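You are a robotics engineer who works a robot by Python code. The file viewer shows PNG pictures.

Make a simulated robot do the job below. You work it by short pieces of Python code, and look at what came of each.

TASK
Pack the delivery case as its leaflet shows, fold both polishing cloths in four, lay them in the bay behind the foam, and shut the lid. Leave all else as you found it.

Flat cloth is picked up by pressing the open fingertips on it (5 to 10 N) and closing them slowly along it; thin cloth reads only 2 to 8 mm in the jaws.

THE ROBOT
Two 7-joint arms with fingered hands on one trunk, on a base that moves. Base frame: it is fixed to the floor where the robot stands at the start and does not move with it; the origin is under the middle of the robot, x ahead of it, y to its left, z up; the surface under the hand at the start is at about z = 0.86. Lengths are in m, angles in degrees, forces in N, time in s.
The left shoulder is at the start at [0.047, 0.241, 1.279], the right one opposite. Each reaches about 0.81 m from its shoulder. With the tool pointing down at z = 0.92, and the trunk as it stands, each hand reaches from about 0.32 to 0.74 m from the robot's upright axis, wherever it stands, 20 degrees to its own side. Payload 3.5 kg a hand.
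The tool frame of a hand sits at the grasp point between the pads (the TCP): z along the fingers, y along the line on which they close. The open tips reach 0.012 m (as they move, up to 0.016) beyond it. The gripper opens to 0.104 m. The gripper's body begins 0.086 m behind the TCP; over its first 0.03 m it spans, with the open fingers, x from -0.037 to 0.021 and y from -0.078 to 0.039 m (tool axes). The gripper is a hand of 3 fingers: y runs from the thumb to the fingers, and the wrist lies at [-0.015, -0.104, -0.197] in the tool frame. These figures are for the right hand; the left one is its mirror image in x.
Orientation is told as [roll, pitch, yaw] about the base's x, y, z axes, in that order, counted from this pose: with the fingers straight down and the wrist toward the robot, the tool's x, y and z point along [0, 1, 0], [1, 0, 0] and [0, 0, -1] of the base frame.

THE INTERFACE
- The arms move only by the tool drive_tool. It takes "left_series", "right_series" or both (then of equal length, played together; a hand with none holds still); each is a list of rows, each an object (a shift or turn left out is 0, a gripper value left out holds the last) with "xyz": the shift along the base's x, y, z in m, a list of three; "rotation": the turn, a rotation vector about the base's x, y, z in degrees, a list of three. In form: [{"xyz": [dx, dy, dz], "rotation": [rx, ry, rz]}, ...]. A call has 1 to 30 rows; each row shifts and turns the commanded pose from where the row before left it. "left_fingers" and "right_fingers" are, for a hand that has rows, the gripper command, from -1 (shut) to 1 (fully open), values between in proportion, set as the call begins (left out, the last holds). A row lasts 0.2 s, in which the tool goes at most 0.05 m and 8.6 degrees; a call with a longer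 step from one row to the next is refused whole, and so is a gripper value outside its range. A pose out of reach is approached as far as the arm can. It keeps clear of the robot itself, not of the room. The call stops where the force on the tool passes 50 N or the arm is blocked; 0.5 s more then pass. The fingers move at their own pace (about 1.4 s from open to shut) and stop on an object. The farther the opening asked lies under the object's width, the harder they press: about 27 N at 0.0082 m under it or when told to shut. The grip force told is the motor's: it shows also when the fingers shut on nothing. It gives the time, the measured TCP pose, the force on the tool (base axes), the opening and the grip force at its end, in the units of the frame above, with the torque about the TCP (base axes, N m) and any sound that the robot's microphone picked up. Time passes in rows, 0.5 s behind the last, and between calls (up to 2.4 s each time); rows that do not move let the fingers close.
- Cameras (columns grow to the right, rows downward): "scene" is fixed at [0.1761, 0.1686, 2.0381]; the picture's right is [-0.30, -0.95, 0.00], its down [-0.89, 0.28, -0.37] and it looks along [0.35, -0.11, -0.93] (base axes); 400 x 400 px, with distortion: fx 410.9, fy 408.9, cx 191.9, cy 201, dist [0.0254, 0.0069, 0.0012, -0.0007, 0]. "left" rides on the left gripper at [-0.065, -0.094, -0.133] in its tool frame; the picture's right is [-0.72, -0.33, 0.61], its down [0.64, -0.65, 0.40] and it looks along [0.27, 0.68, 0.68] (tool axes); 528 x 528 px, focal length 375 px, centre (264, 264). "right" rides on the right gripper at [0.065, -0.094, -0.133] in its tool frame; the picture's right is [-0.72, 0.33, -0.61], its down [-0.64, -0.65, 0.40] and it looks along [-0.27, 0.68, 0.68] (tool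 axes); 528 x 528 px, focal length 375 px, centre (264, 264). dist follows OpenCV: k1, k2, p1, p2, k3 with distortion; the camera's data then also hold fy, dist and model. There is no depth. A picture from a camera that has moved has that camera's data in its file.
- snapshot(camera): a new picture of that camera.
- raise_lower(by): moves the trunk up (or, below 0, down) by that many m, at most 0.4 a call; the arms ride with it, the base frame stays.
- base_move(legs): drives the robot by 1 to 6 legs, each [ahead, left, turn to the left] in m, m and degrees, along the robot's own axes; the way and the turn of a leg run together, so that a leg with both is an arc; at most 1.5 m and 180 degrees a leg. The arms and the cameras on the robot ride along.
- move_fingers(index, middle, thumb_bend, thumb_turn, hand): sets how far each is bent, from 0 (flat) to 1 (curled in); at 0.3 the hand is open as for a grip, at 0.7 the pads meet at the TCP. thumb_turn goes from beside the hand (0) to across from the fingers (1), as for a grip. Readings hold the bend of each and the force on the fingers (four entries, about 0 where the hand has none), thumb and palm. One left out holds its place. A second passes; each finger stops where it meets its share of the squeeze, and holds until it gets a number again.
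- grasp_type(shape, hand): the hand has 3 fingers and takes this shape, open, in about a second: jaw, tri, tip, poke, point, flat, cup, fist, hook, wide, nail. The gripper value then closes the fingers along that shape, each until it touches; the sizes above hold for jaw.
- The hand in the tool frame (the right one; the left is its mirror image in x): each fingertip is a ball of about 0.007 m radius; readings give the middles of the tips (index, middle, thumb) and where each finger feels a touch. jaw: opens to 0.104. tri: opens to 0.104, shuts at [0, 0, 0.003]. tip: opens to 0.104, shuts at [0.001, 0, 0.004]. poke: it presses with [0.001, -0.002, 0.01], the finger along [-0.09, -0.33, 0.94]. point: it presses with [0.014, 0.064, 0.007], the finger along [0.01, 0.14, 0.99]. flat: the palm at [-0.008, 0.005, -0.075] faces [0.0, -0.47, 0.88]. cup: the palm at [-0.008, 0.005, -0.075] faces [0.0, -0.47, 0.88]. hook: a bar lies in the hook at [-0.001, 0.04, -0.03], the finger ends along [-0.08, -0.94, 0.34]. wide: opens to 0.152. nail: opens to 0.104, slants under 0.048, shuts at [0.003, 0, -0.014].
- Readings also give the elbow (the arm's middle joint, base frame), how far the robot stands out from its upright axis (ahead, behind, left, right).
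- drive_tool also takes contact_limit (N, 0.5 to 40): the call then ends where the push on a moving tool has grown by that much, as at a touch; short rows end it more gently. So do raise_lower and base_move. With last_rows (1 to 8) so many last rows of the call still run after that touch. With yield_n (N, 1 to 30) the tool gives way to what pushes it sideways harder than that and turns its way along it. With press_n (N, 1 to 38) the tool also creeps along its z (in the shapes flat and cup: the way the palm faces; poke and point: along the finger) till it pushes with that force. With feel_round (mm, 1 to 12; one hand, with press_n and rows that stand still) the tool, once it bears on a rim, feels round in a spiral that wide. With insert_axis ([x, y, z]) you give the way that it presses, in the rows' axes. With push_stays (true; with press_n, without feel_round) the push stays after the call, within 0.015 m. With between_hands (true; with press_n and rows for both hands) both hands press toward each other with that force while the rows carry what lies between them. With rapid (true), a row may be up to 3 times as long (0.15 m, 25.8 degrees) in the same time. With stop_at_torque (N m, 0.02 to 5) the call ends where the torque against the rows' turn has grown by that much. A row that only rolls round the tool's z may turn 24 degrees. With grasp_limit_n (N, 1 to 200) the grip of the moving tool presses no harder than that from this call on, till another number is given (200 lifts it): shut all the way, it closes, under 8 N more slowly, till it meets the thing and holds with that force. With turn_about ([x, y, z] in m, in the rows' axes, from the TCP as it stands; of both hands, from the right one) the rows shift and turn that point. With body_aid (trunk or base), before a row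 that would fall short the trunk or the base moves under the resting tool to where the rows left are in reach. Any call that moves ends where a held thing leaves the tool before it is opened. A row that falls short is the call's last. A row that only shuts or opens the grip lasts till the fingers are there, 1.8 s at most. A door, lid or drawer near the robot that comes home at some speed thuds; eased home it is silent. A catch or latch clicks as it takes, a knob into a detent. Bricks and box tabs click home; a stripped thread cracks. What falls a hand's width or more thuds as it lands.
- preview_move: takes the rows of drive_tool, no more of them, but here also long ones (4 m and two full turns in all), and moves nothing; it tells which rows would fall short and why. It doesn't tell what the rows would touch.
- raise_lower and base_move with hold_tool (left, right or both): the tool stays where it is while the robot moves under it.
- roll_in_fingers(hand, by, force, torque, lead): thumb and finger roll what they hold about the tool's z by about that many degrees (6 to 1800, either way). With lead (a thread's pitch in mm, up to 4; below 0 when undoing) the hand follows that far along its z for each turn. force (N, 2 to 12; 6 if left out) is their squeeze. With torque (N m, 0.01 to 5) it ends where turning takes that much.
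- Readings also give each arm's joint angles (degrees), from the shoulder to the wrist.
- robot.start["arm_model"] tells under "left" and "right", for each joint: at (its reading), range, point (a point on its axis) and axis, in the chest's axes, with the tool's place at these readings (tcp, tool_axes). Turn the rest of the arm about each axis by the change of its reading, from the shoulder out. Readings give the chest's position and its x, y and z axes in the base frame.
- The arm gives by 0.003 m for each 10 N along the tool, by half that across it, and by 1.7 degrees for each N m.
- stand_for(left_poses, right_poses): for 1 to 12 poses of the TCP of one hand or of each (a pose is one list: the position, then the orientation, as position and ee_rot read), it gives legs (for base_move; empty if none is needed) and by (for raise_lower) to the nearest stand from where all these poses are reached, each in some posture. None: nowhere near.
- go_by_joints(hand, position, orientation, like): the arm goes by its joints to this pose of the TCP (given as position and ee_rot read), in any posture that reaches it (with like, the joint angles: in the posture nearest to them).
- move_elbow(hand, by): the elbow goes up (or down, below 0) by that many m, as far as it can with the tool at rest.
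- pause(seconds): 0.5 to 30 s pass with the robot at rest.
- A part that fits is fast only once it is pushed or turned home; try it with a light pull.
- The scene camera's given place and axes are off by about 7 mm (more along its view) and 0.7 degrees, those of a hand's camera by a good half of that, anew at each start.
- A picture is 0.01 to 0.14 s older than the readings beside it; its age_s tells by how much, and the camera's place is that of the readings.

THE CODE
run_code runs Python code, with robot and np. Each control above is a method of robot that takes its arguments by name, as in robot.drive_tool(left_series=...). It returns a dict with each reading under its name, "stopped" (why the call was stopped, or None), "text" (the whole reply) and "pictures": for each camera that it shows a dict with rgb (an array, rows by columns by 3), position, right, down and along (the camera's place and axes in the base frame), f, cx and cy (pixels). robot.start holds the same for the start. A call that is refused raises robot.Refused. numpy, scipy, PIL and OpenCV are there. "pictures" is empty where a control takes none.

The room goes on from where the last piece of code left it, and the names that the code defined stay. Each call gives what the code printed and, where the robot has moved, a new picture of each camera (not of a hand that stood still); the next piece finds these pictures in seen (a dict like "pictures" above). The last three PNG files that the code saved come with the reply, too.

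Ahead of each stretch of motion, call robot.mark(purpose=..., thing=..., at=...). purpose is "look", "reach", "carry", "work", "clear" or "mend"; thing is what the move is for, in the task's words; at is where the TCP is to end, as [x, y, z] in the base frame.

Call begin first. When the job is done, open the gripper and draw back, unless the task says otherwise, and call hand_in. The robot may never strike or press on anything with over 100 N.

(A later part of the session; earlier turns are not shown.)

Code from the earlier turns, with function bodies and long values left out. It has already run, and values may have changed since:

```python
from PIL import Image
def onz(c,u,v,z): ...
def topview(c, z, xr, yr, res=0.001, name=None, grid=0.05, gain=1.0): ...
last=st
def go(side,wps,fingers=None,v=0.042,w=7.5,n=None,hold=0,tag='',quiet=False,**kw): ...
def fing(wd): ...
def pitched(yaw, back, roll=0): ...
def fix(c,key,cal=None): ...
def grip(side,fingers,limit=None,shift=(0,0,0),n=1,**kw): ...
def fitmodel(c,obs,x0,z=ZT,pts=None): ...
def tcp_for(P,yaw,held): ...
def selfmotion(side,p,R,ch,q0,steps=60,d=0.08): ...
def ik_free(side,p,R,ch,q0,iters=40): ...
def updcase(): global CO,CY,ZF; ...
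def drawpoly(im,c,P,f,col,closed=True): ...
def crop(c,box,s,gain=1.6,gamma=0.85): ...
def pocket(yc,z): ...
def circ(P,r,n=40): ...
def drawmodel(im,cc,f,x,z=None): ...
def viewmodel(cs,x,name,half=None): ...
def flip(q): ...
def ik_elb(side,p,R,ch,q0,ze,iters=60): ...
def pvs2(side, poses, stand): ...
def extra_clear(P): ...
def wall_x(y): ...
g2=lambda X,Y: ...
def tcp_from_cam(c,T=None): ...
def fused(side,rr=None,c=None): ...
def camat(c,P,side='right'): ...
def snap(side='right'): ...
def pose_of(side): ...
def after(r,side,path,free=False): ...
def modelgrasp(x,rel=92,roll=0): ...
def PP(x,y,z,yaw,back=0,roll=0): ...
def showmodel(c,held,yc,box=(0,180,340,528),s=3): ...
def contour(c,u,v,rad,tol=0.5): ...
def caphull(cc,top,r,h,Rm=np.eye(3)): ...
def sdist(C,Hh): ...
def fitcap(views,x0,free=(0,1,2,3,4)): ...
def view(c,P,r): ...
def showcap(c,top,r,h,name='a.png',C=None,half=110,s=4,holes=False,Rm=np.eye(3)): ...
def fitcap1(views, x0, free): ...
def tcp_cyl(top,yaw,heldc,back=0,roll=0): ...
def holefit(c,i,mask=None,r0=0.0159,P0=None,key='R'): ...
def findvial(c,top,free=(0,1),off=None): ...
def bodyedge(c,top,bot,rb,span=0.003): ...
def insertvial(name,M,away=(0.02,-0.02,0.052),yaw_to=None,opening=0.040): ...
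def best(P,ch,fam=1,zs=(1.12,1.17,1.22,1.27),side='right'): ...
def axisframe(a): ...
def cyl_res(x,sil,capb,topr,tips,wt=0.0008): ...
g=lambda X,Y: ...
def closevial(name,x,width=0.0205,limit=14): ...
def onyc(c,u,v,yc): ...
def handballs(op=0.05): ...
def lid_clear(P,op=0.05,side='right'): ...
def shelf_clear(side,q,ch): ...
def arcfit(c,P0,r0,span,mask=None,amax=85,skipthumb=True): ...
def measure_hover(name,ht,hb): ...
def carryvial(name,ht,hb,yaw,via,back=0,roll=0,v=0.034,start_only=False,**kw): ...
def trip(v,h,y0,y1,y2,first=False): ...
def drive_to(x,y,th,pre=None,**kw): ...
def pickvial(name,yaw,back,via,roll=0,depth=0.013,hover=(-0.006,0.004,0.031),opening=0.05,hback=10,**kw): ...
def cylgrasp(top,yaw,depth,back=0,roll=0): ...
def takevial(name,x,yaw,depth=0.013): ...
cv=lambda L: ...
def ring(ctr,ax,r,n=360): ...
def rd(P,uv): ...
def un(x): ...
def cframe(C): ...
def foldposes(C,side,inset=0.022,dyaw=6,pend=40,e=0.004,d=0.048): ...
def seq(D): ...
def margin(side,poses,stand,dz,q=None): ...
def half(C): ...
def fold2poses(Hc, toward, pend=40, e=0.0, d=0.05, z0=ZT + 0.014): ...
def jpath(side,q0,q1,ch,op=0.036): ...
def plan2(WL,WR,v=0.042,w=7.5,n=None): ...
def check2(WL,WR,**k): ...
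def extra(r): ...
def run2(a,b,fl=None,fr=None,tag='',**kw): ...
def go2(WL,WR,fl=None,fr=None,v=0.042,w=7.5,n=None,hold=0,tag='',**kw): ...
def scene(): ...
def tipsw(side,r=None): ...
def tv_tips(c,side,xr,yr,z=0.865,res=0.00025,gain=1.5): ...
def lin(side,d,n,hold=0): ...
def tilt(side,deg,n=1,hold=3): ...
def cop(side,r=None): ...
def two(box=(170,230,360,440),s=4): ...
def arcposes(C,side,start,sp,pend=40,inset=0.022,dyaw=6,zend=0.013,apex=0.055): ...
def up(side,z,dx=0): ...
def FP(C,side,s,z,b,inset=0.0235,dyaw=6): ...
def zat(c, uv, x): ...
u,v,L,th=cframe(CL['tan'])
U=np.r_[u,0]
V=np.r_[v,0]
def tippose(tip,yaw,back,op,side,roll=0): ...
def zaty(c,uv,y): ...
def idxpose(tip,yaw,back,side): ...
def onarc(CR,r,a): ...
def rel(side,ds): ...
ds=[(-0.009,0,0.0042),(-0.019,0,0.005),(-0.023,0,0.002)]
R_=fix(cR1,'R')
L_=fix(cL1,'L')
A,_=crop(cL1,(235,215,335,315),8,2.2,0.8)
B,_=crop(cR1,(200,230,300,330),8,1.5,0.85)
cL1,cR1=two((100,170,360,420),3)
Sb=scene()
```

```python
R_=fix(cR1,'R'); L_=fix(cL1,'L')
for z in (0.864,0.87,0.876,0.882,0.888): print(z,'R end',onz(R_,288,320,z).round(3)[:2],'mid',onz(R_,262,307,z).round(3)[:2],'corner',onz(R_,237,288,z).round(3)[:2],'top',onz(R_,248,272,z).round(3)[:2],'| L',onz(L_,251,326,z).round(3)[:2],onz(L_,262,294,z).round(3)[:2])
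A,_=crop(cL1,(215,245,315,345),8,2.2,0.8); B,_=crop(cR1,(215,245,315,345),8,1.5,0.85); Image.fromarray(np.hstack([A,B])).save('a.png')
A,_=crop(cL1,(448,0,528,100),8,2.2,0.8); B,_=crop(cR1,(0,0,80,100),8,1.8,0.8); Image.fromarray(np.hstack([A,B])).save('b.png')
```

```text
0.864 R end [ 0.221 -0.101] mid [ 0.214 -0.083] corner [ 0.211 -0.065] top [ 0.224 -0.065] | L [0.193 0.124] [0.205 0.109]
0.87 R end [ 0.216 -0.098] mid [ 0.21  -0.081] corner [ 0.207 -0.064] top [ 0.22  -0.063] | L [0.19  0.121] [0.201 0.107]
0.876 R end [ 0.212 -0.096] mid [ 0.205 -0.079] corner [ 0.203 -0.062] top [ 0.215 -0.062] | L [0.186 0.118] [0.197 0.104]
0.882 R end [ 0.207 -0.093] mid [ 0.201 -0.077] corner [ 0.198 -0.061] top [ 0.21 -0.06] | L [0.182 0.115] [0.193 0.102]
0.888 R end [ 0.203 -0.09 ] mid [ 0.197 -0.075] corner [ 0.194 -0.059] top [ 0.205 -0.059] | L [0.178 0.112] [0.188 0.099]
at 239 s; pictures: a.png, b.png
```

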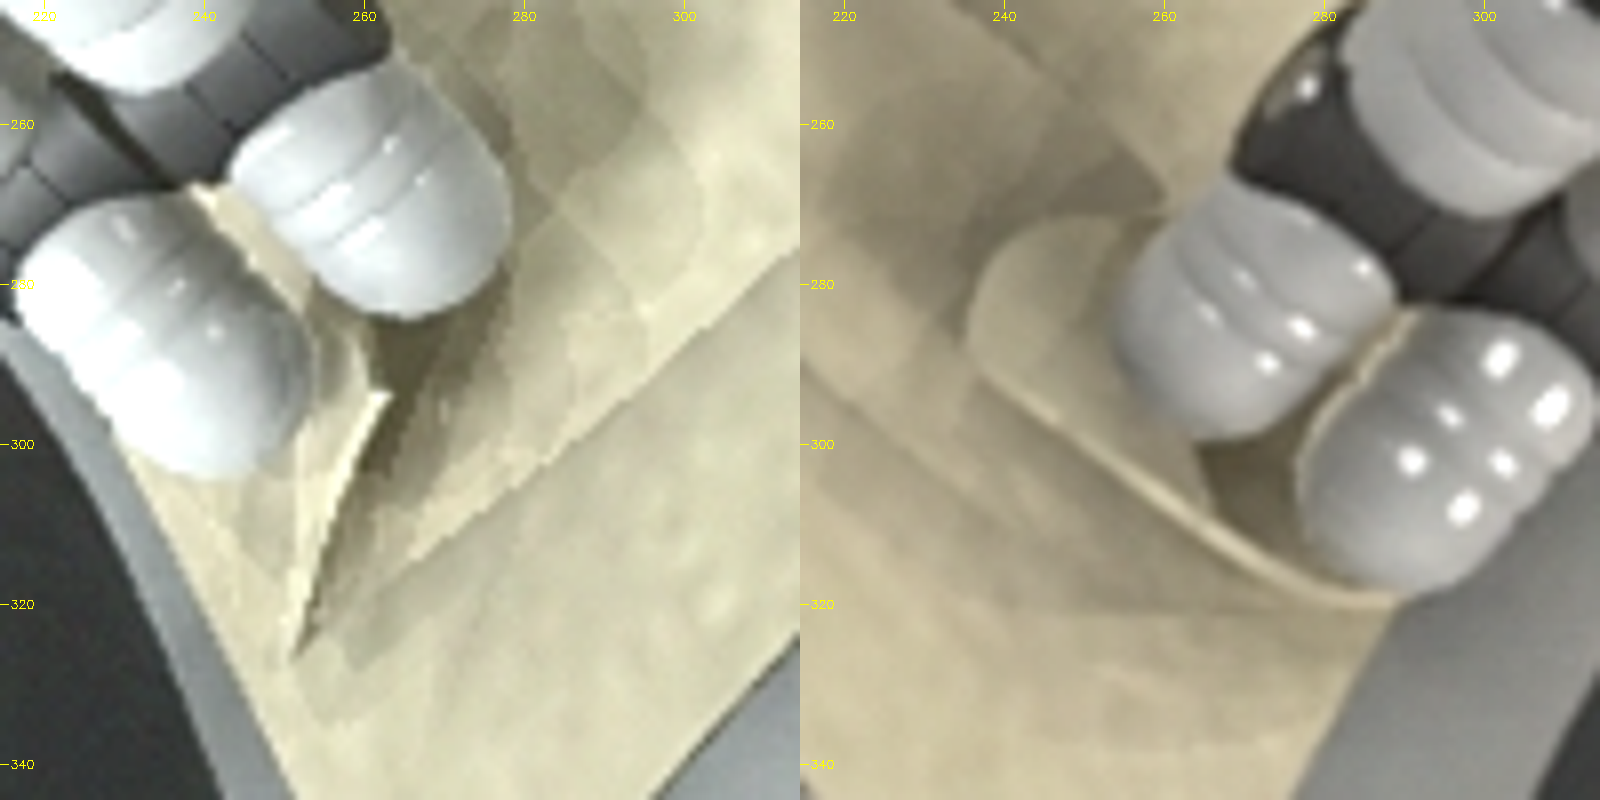

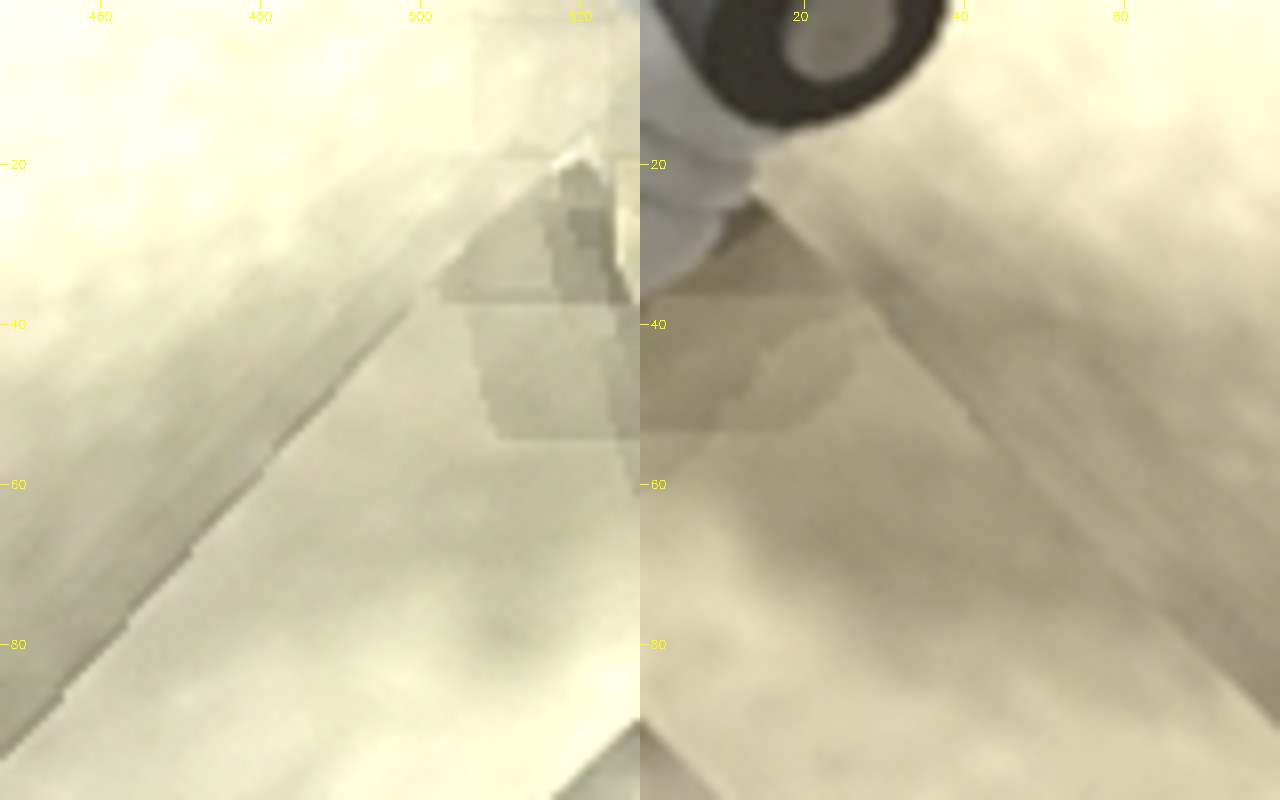

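```python
TL_=PP(0.1925,0.1015,0.8825,th-3,0); TR_=PP(0.2035,-0.0805,0.8825,th+3,0)
pl,_=pose_of('left'); pr,_=pose_of('right')
ML=((pl+TL_[0])/2+[0,0,-0.001],pitched(th-3,-3)); MR=((pr+TR_[0])/2+[0,0,-0.001],pitched(th+3,-3))
r=go2([ML],[MR],fl=fing(0.027),fr=fing(0.027),n=1,hold=1,tag='ears half')
cL1,cR1=two((200,240,330,390),5); print(tipsw('left'),tipsw('right'))
```

```text
t 239.9 stop None pos [0.1811, 0.1008, 0.8868] rot [0.0, 3.0, 0.0] F [0.5, 0.5, 0.9] T [0.0, 0.0, 0.0] w 0.0352 gf 0.1 q [37.7, 27.4, -62.1, 112.5, 12.7, -86.0, 61.6] elb [-0.0526, 0.3551, 1.0531]
   tips [[-0.0066, 0.0238, 0.0037], [0.0113, 0.0247, 0.0041], [-0.0005, -0.0246, 0.0026]] ff [0.1, 0.0, 0.1, 0.0, 0.1, 0.0] None
t 239.9 stop None pos [0.1899, -0.0807, 0.8834] rot [0.1, 3.2, 6.7] F [-0.3, 0.5, 0.2] T [0.01, 0.02, -0.02] w 0.0365 gf 0.0 q [45.8, 31.3, -71.8, 112.9, 17.4, -83.2, 69.5] elb [0.0102, -0.3698, 1.079]
   tips [[0.0065, 0.0239, 0.0039], [-0.0102, 0.0239, 0.0037], [0.0, -0.0257, 0.003]] ff [0.0, 0.0, 0.0, 0.0, 0.0, 0.0] None
['stops so far: 1']
[[0.20460191 0.09462279 0.88127085]
 [0.20542432 0.11252541 0.88082362]
 [0.15630778 0.10057361 0.88491022]] [[ 0.2133278  -0.07159639  0.87948717]
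 [ 0.2152711  -0.08818324  0.87965979]
 [ 0.16493487 -0.08378399  0.88306573]]
at 240 s; pictures: scene, right, left, a.png
```

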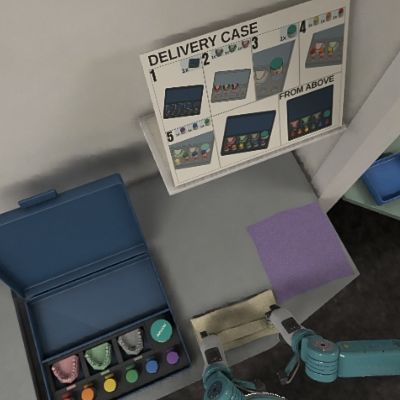

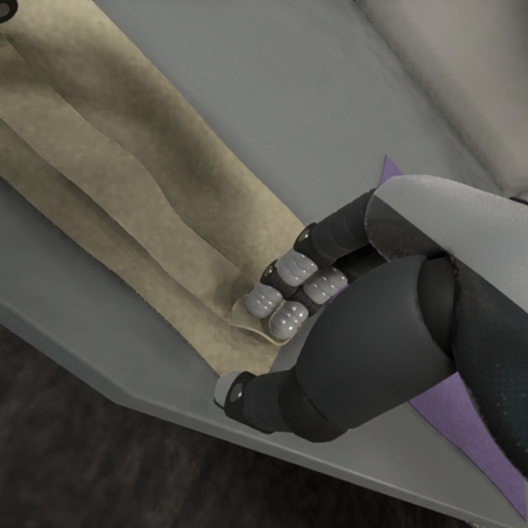

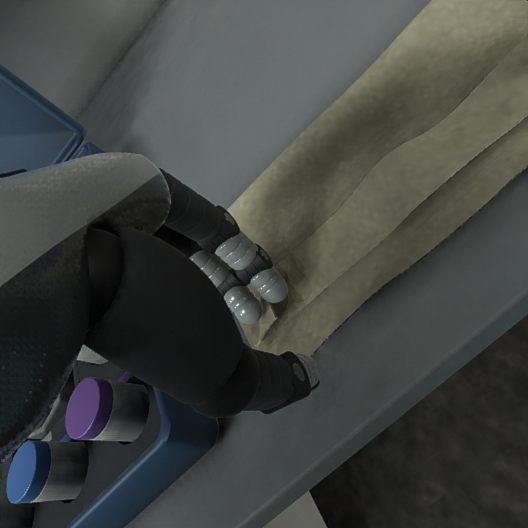

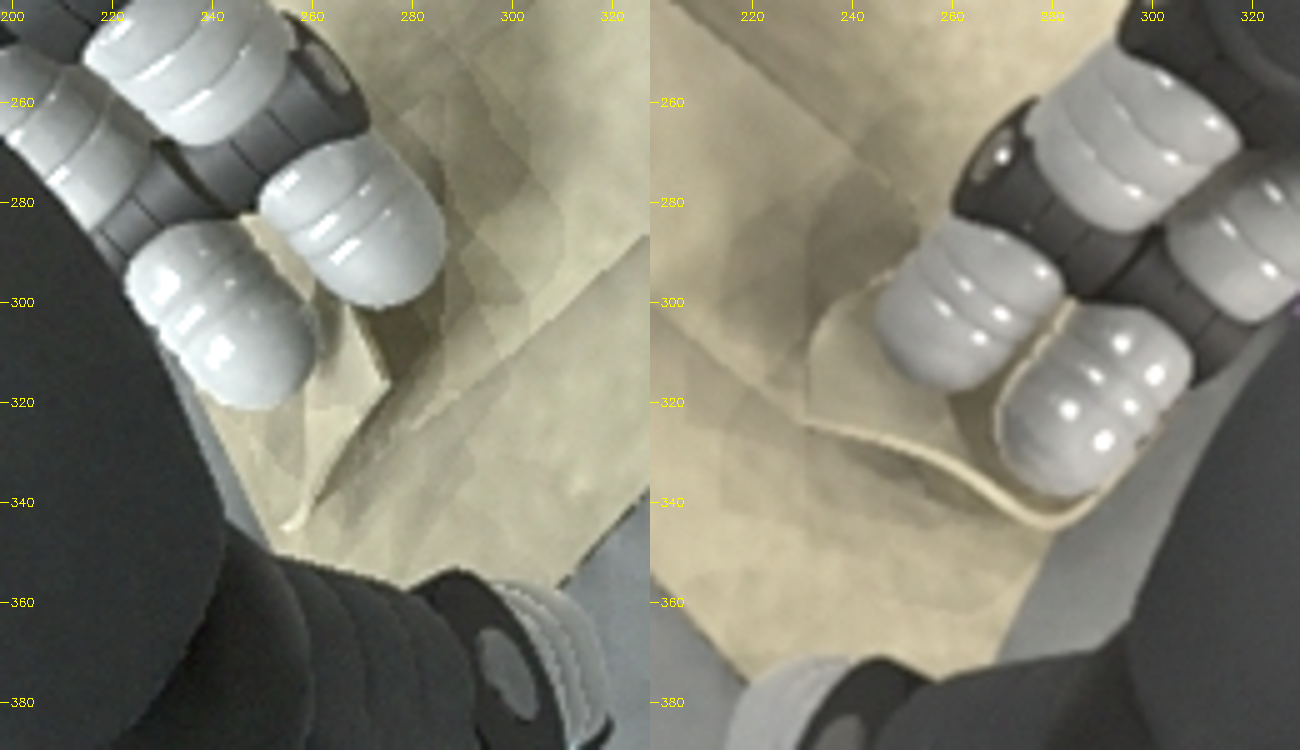

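```python
R_=fix(cR1,'R'); L_=fix(cL1,'L')
for z in (0.864,0.868,0.872,0.876,0.880,0.884,0.888): print(z,'R corner',onz(R_,231,324,z).round(3)[:2],'mid',onz(R_,255,332,z).round(3)[:2],'bend',onz(R_,279,345,z).round(3)[:2],'| L end',onz(L_,255,345,z).round(3)[:2],'corner',onz(L_,275,316,z).round(3)[:2])
print(last['left_fingertips'],last['right_fingertips'])
a=topview(R_,0.866,(0.15,0.30),(-0.13,0.0),0.0002,None,gain=1.6,grid=0.02); b=topview(L_,0.866,(0.15,0.30),(0.03,0.16),0.0002,None,gain=2.0,grid=0.02)
Image.fromarray(np.hstack([b,a])).save('b.png')
```

```text
0.864 R corner [ 0.202 -0.071] mid [ 0.209 -0.084] bend [ 0.214 -0.1  ] | L end [0.193 0.126] corner [0.2   0.108]
0.868 R corner [ 0.2  -0.07] mid [ 0.206 -0.083] bend [ 0.211 -0.098] | L end [0.191 0.124] corner [0.197 0.106]
0.872 R corner [ 0.197 -0.069] mid [ 0.204 -0.081] bend [ 0.208 -0.096] | L end [0.188 0.122] corner [0.194 0.105]
0.876 R corner [ 0.194 -0.068] mid [ 0.201 -0.08 ] bend [ 0.205 -0.094] | L end [0.186 0.12 ] corner [0.191 0.103]
0.88 R corner [ 0.192 -0.067] mid [ 0.198 -0.078] bend [ 0.202 -0.093] | L end [0.183 0.118] corner [0.189 0.101]
0.884 R corner [ 0.189 -0.065] mid [ 0.195 -0.077] bend [ 0.2   -0.091] | L end [0.18  0.115] corner [0.186 0.1  ]
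0.888 R corner [ 0.186 -0.064] mid [ 0.192 -0.075] bend [ 0.197 -0.089] | L end [0.178 0.113] corner [0.183 0.098]
[[-0.0066, 0.0238, 0.0037], [0.0113, 0.0247, 0.0041], [-0.0005, -0.0246, 0.0026]] [[0.0065, 0.0239, 0.0039], [-0.0102, 0.0239, 0.0037], [0.0, -0.0257, 0.003]]
at 240 s; pictures: b.png
```

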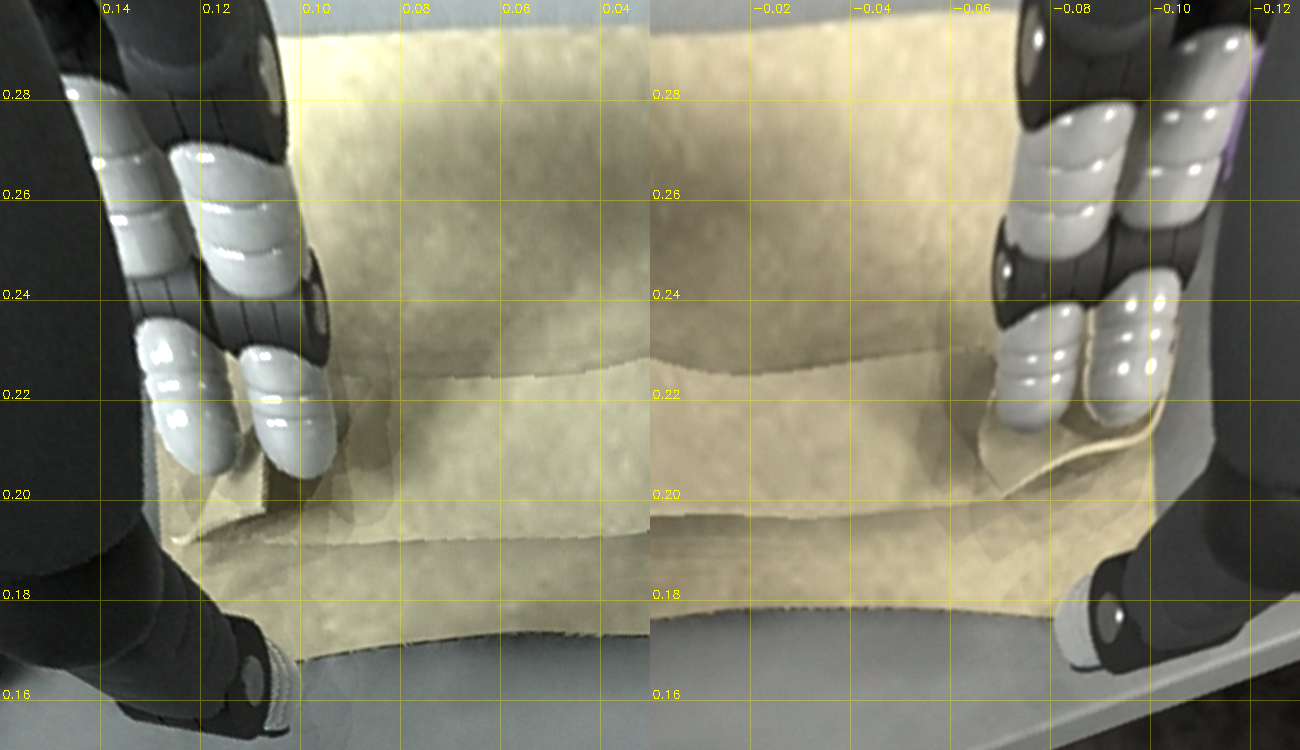

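```python
TL_=PP(0.1905,0.1035,0.8805,th-3,0); TR_=PP(0.2005,-0.078,0.8795,th+3,0)
r=go2([TL_],[TR_],fl=-1,fr=-1,n=2,hold=4,tag='ears shut',grasp_limit_n=7)
cL1,cR1=two((180,260,320,420),5); print(tipsw('left'),tipsw('right'))
```

```text
t 241.8 stop None pos [0.1911, 0.1029, 0.8788] rot [-0.1, -0.2, 0.2] F [-0.5, 0.1, -0.5] T [0.04, 0.01, -0.01] w 0.0003 gf 2.3 q [36.7, 27.8, -62.8, 111.4, 8.8, -82.7, 62.7] elb [-0.0565, 0.3608, 1.0502]
   tips [[-0.007, 0.0011, 0.0044], [0.0108, 0.0008, 0.0054], [0.0012, -0.0071, 0.0046]] ff [0.1, 0.0, 0.0, 0.0, 0.1, 0.0] [0.19, 0.03, -0.21]
t 241.8 stop None pos [0.2002, -0.0778, 0.8797] rot [-0.1, 0.0, 6.5] F [-0.3, 0.2, 0.4] T [-0.04, 0.0, 0.0] w 0.0003 gf 0.8 q [45.1, 30.6, -72.6, 111.4, 13.0, -81.4, 70.6] elb [0.0114, -0.3678, 1.0767]
   tips [[0.0061, -0.0012, 0.0034], [-0.0118, 0.001, 0.0053], [-0.0011, -0.0108, 0.004]] ff [0.0, 0.0, 0.0, 0.0, 0.0, 0.0] [0.15, 0.03, 0.31]
['stops so far: 1']
[[0.19203021 0.09675224 0.87488875]
 [0.19162417 0.1145493  0.87387394]
 [0.18378111 0.10490236 0.8746695 ]] [[ 0.19852226 -0.07156437  0.87676308]
 [ 0.20272092 -0.08910537  0.8748804 ]
 [ 0.18979265 -0.07979859  0.87617022]]
at 242 s; pictures: scene, right, left, a.png
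```

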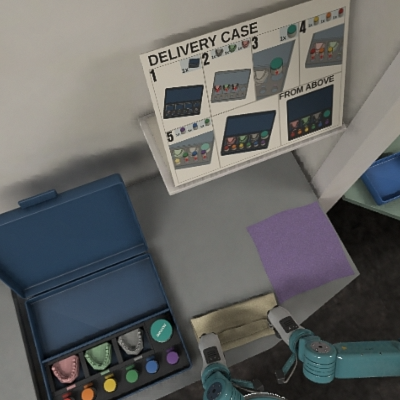

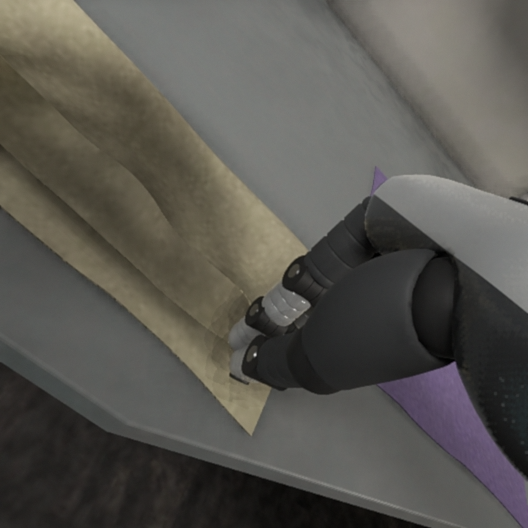

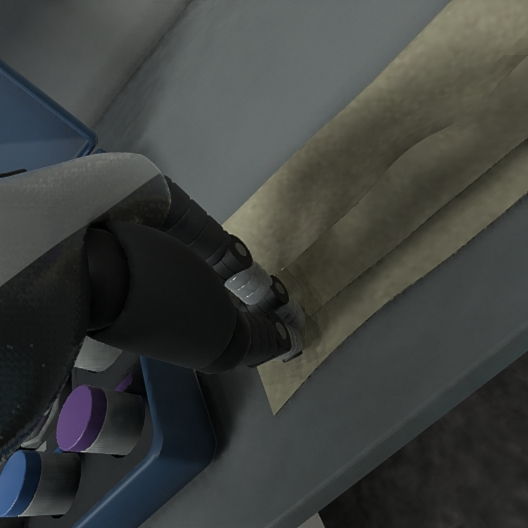

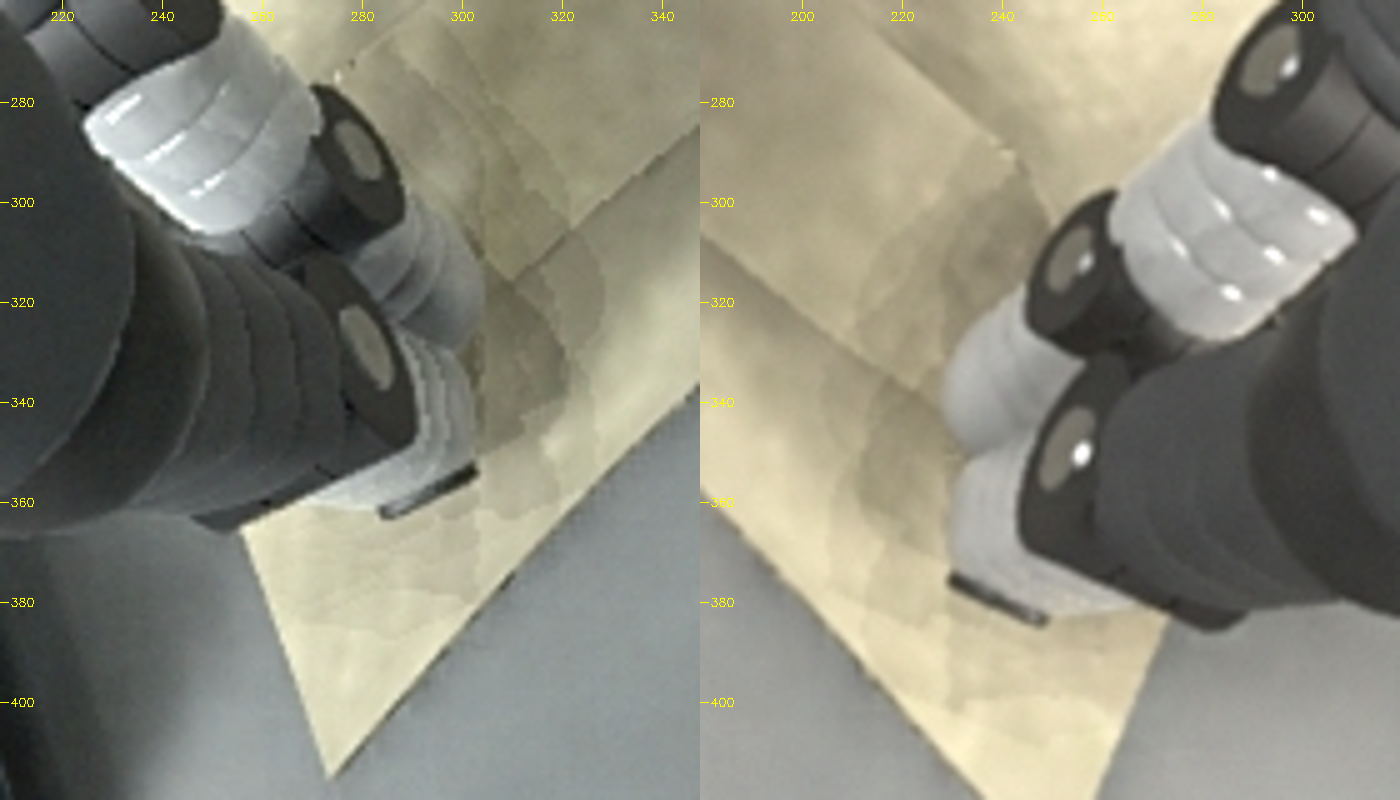

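```python
r=go2(rel('left',[(0,0.002,0.008),(-0.003,0.010,0.021)]),rel('right',[(0,0.002,0.008),(-0.003,0.010,0.021)]),v=0.008,tag='ears lift')
cL1,cR1=two((140,220,330,420),4); print(tipsw('left'),tipsw('right'))
```

```text
t 245.4 stop None pos [0.1873, 0.1133, 0.9013] rot [-0.1, -0.2, 0.2] F [-0.3, -0.4, 0.7] T [0.04, 0.01, -0.02] w 0.0003 gf 6.9 q [38.4, 30.3, -62.1, 115.6, 11.7, -85.5, 62.8] elb [-0.0529, 0.3686, 1.0571]
   tips [[-0.0064, 0.0023, 0.0039], [0.0111, 0.0022, 0.004], [0.0012, -0.0071, 0.0046]] ff [0.0, 0.1, 0.0, 0.0, 0.0, 0.0] None
t 245.4 stop None pos [0.199, -0.0878, 0.9] rot [-0.1, 0.0, 6.5] F [-0.1, -0.6, 0.4] T [0.0, 0.03, 0.01] w 0.0003 gf 6.8 q [46.2, 32.9, -71.2, 115.3, 15.4, -83.7, 69.9] elb [0.0089, -0.38, 1.0859]
   tips [[0.0066, 0.0001, 0.0027], [-0.0105, 0.0022, 0.0047], [-0.0005, -0.0067, 0.0045]] ff [0.0, 0.0, 0.1, 0.0, 0.0, 0.0] None
['stops so far: 1']
[[0.18968477 0.10734824 0.89708725]
 [0.18948793 0.12484732 0.896971  ]
 [0.18024409 0.11489535 0.89636293]] [[ 0.1981624  -0.08149948  0.89779375]
 [ 0.20216925 -0.09825879  0.89582126]
 [ 0.1922025  -0.08932128  0.89600796]]
at 246 s; pictures: scene, right, left, a.png
```

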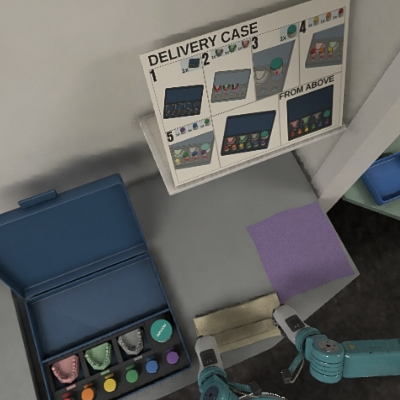

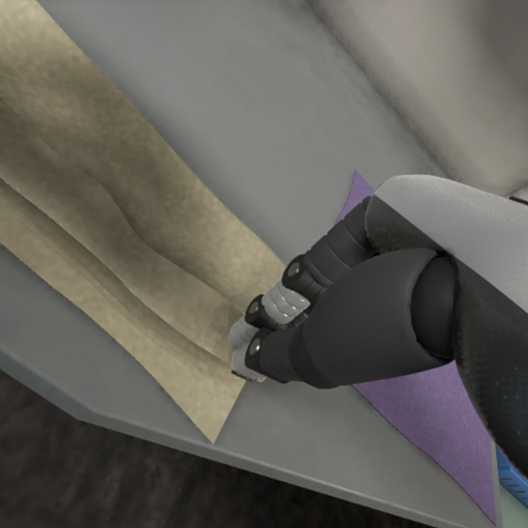

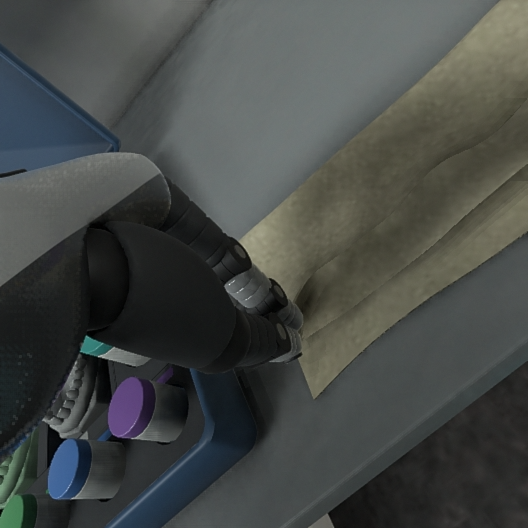

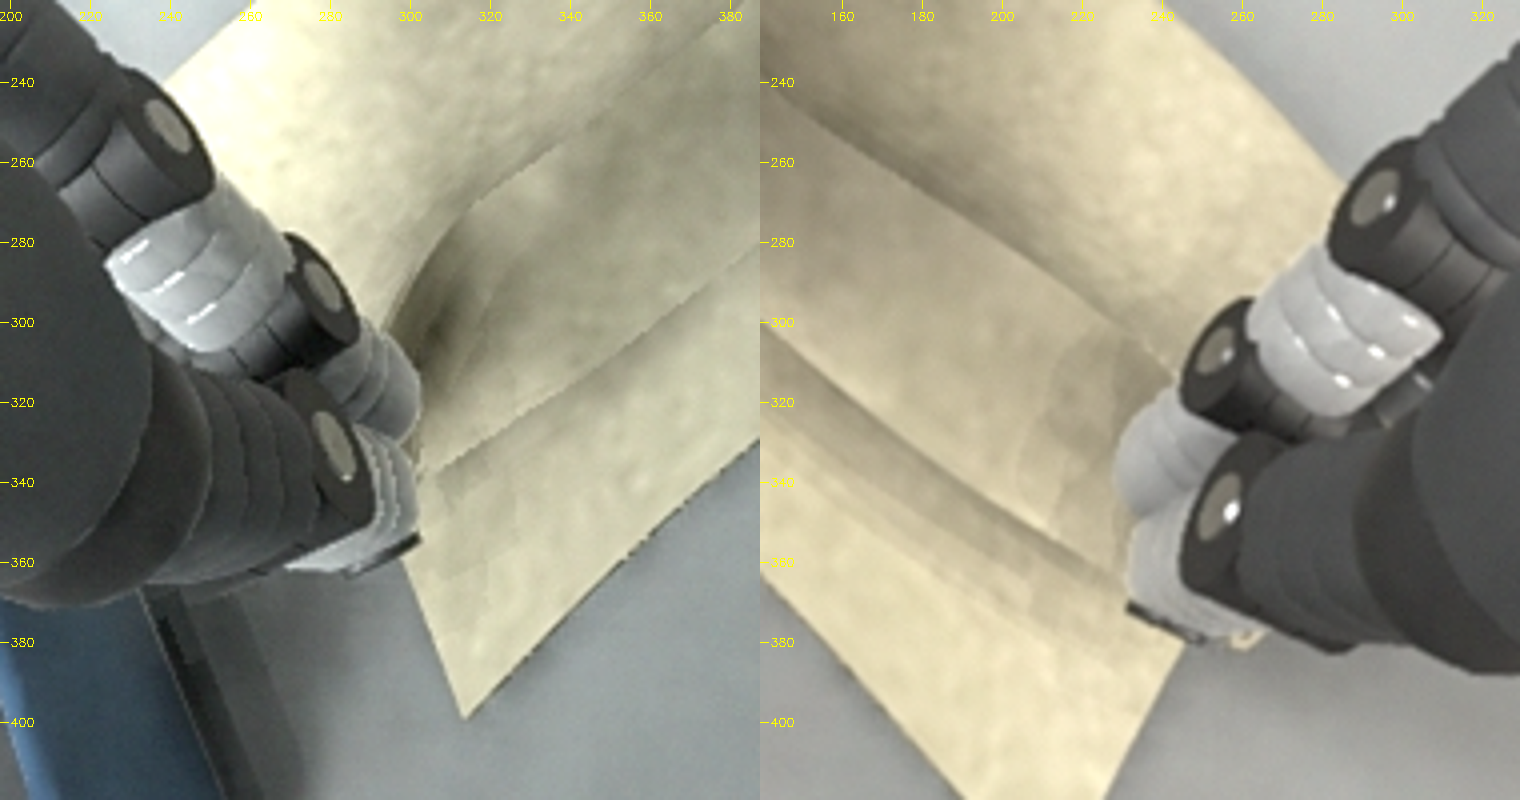

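```python
Sb=scene(); topview(Sb,0.875,(0.14,0.32),(-0.14,0.16),0.00028,'a.png',gain=1.4,grid=0.02)
R_=fix(cR1,'R'); L_=fix(cL1,'L')
a=topview(R_,0.866,(0.15,0.32),(-0.13,0.16),0.0003,None,gain=1.6,grid=0.02); b=topview(L_,0.866,(0.15,0.32),(-0.13,0.16),0.0003,None,gain=2.0,grid=0.02)
Image.fromarray(np.vstack([a,b])).save('b.png')
```

```text
at 248 s; pictures: a.png, b.png
```

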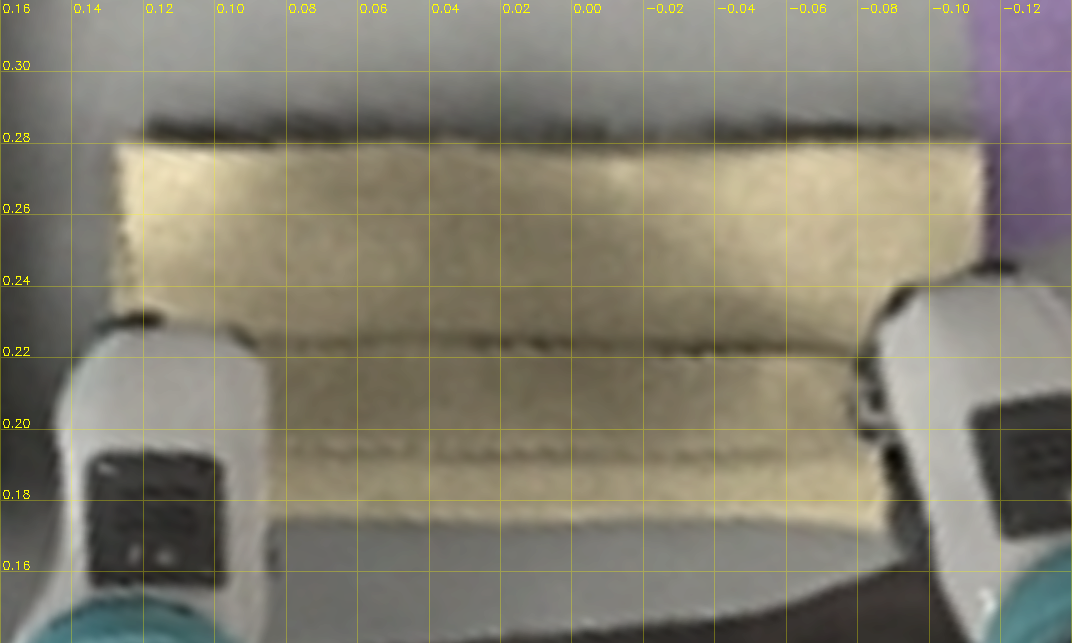

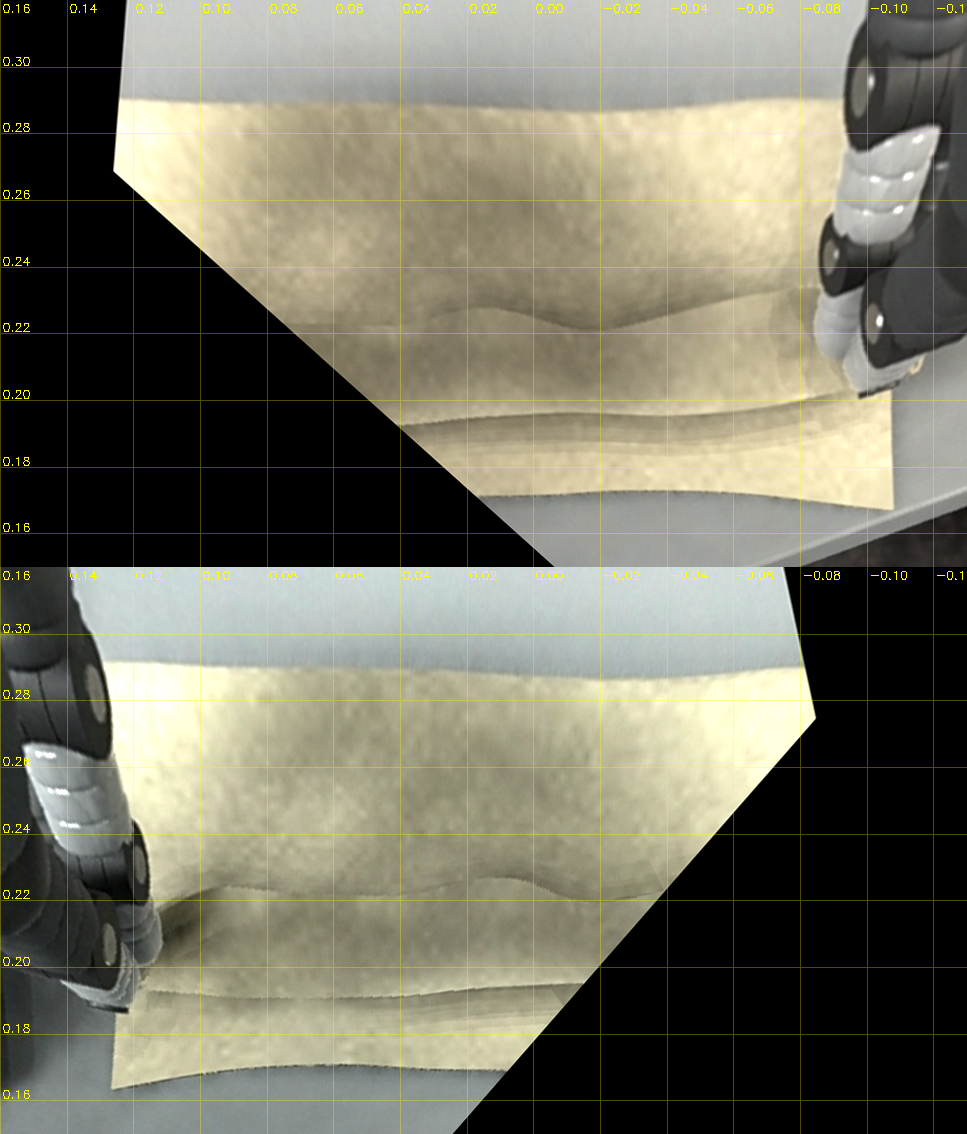

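```python
r=go2(rel('left',[(0.012,0.006,0.016),(0.035,0.012,0.042)]),rel('right',[(0.012,0.0,0.016),(0.035,0.002,0.042)]),v=0.012,tag='ears lift 2')
cL1,cR1=two((60,170,330,460),3); print(tipsw('left'),tipsw('right'))
Sb=scene(); topview(Sb,0.875,(0.14,0.32),(-0.14,0.16),0.00028,'b.png',gain=1.4,grid=0.02);
```

```text
t 251.4 stop None pos [0.2222, 0.126, 0.9415] rot [-0.1, -0.1, 0.2] F [0.1, 0.3, 0.1] T [-0.04, 0.0, 0.01] w 0.0003 gf 6.5 q [44.1, 30.1, -57.4, 113.7, 18.9, -87.5, 58.1] elb [-0.0289, 0.3707, 1.0789]
   tips [[-0.0057, 0.001, 0.0036], [0.0111, 0.0029, 0.0033], [0.0012, -0.0071, 0.0046]] ff [0.0, 0.0, 0.1, 0.1, 0.1, 0.1] None
t 251.4 stop None pos [0.2349, -0.0869, 0.9434] rot [-0.1, 0.1, 6.5] F [0.3, -0.1, 0.4] T [0.02, 0.05, -0.02] w 0.0003 gf 7.1 q [51.8, 31.4, -66.8, 112.7, 22.4, -85.8, 65.2] elb [0.0304, -0.3735, 1.1038]
   tips [[0.0066, 0.0001, 0.0027], [-0.0105, 0.0022, 0.0047], [-0.0005, -0.0067, 0.0045]] ff [0.0, 0.1, 0.0, 0.1, 0.0, 0.0] None
['stops so far: 1']
[[0.22320216 0.12176209 0.93853251]
 [0.22501082 0.13857251 0.93881233]
 [0.21506684 0.1286168  0.93750808]] [[ 0.2335679  -0.08075011  0.94053183]
 [ 0.23757299 -0.09750962  0.93855743]
 [ 0.22760667 -0.08857174  0.93874974]]
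at 254 s; pictures: scene, right, left, a.png, b.png
```

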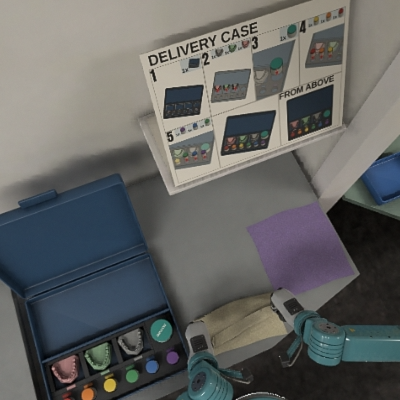

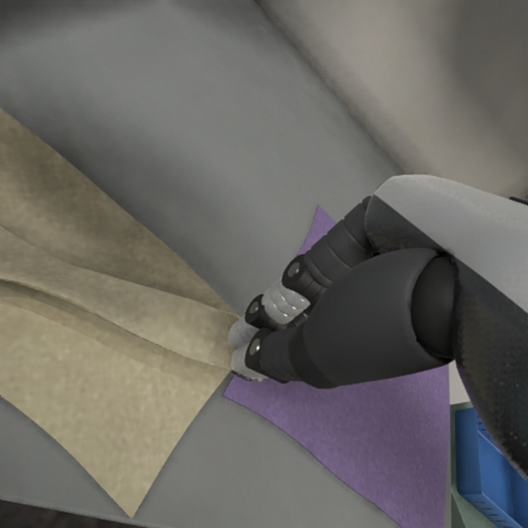

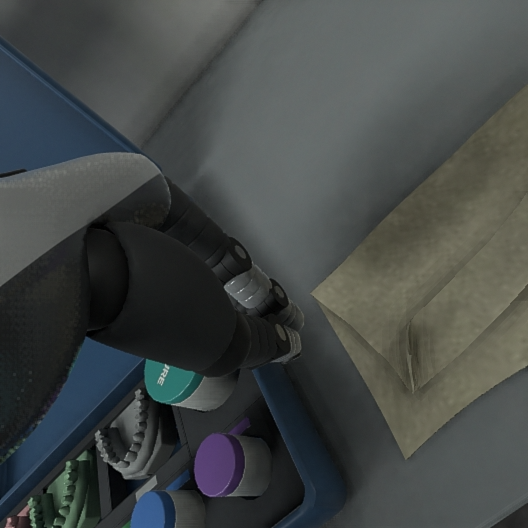

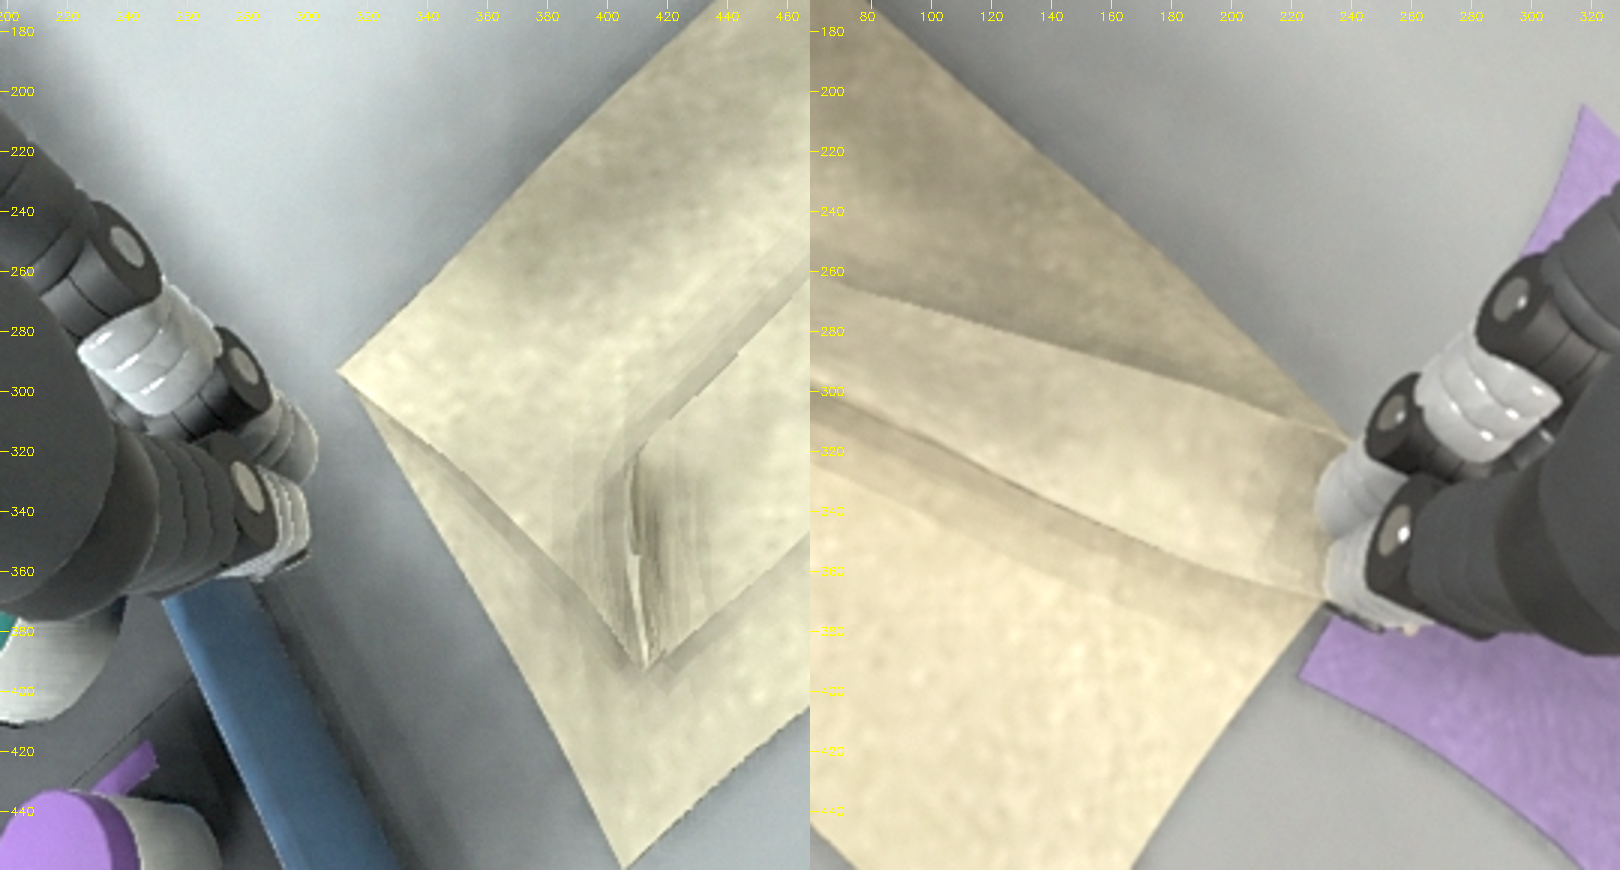

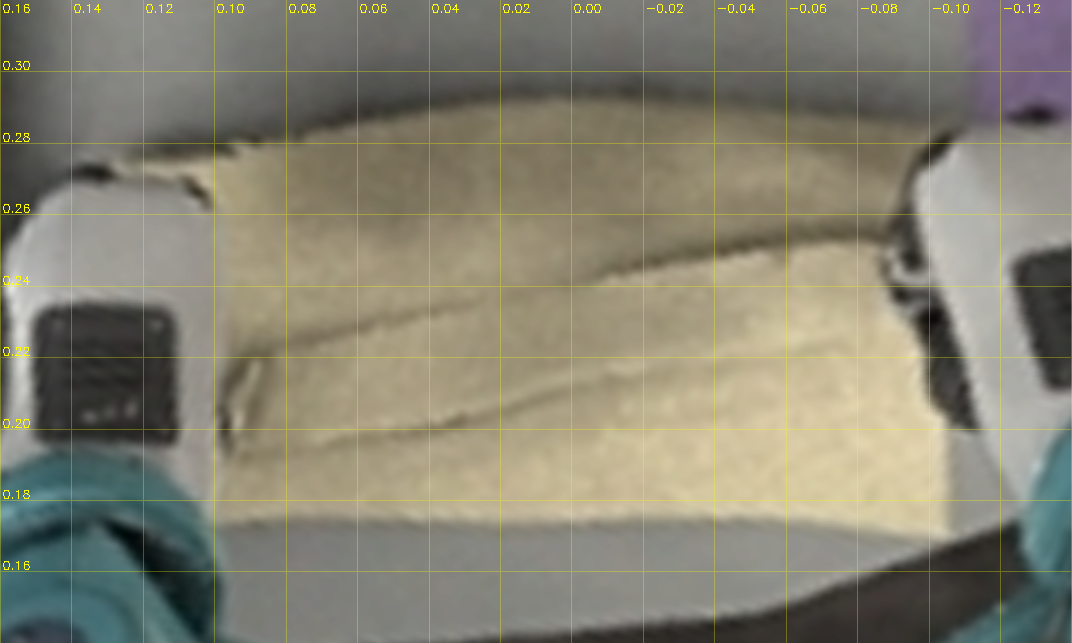

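```python
robot.mark(purpose='mend',thing='tan polishing cloth',at=[0.205,-0.085,0.884])
WR=[PP(0.222,-0.085,0.915,th+3,0),PP(0.207,-0.083,0.884,th+3,0)]
WL=[PP(0.24,0.118,0.935,th-4,0),PP(0.256,0.110,0.912,th-6,0)]
r=go2(WL,WR,fl=fing(0.036),v=0.016,tag='lay back')
r=go('right',[PP(0.207,-0.083,0.892,th+3,0),PP(0.225,-0.083,0.916,th+4,0),PP(0.262,-0.086,0.914,th+6,0)],fingers=fing(0.036),v=0.012,tag='let go') if False else None
r=grip('right',fing(0.036),shift=(0,0,0.003),n=2)
r=go('right',[PP(0.210,-0.083,0.903,th+3,0),PP(0.23,-0.084,0.918,th+4,0),PP(0.262,-0.086,0.914,th+6,0)],v=0.018,tag='let go')
cL1,cR1=snap('left'),snap('right')
Sb=scene(); topview(Sb,0.868,(0.14,0.32),(-0.14,0.16),0.00028,'a.png',gain=1.4,grid=0.02)
R_=fix(cR1,'R'); L_=fix(cL1,'L')
a=topview(R_,0.868,(0.15,0.32),(-0.13,0.16),0.0003,None,gain=1.6,grid=0.02); b=topview(L_,0.868,(0.15,0.32),(-0.13,0.16),0.0003,None,gain=2.0,grid=0.02)
Image.fromarray(np.vstack([a,b])).save('b.png')
```

```text
t 255.5 stop None pos [0.2557, 0.1095, 0.9127] rot [0.2, 0.1, -2.3] F [0.3, 0.4, -0.8] T [0.02, 0.02, 0.0] w 0.0344 gf 0.1 q [45.4, 25.2, -59.1, 101.4, 18.2, -79.2, 53.8] elb [-0.0154, 0.3428, 1.0732]
   tips [[-0.0063, 0.0248, 0.0035], [0.0107, 0.0248, 0.0037], [0.0002, -0.0255, 0.0033]] ff [0.0, 0.0, 0.0, 0.1, 0.1, 0.0] None
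t 255.5 stop None pos [0.2066, -0.0843, 0.8836] rot [0.3, -0.2, 6.5] F [0.3, 0.0, 0.3] T [-0.04, 0.01, 0.01] w 0.0003 gf 6.9 q [45.2, 31.7, -71.6, 111.5, 13.8, -80.3, 69.7] elb [0.0096, -0.3745, 1.0794]
   tips [[0.0066, 0.0001, 0.0027], [-0.0105, 0.0022, 0.0047], [-0.0005, -0.0067, 0.0045]] ff [0.0, 0.1, 0.0, 0.0, 0.1, 0.0] None
['stops so far: 1']
t 256.4 stop None pos [0.2075, -0.0834, 0.8874] rot [0.3, -0.2, 6.5] F [-0.6, -0.2, 0.4] T [-0.02, 0.01, 0.0] w 0.0312 gf 0.1 q [45.3, 31.7, -71.4, 111.8, 14.0, -80.8, 69.7] elb [0.0096, -0.3745, 1.0794]
  tips [[0.006, 0.024, 0.0045], [-0.0108, 0.0235, 0.0041], [0.0002, -0.025, 0.003]] ff [0.0, 0.0, 0.0, 0.0, 0.0, 0.0] ["right joints allow a turn about the tool's z of: [50.0, -220.0]", 'stops so far: 1'] {}
t 258.1 stop None pos [0.2614, -0.0856, 0.9131] rot [-0.2, 0.0, 9.2] F [-0.3, -0.3, 0.5] T [-0.01, -0.01, 0.01] w 0.0345 gf 0.1 q [52.3, 30.3, -68.7, 103.5, 22.9, -76.3, 61.0] elb [0.0355, -0.3684, 1.1008]
["right joints allow a turn about the tool's z of: [130.0, -140.0]", 'stops so far: 1']
at 258 s; pictures: scene, right, left, a.png, b.png
```

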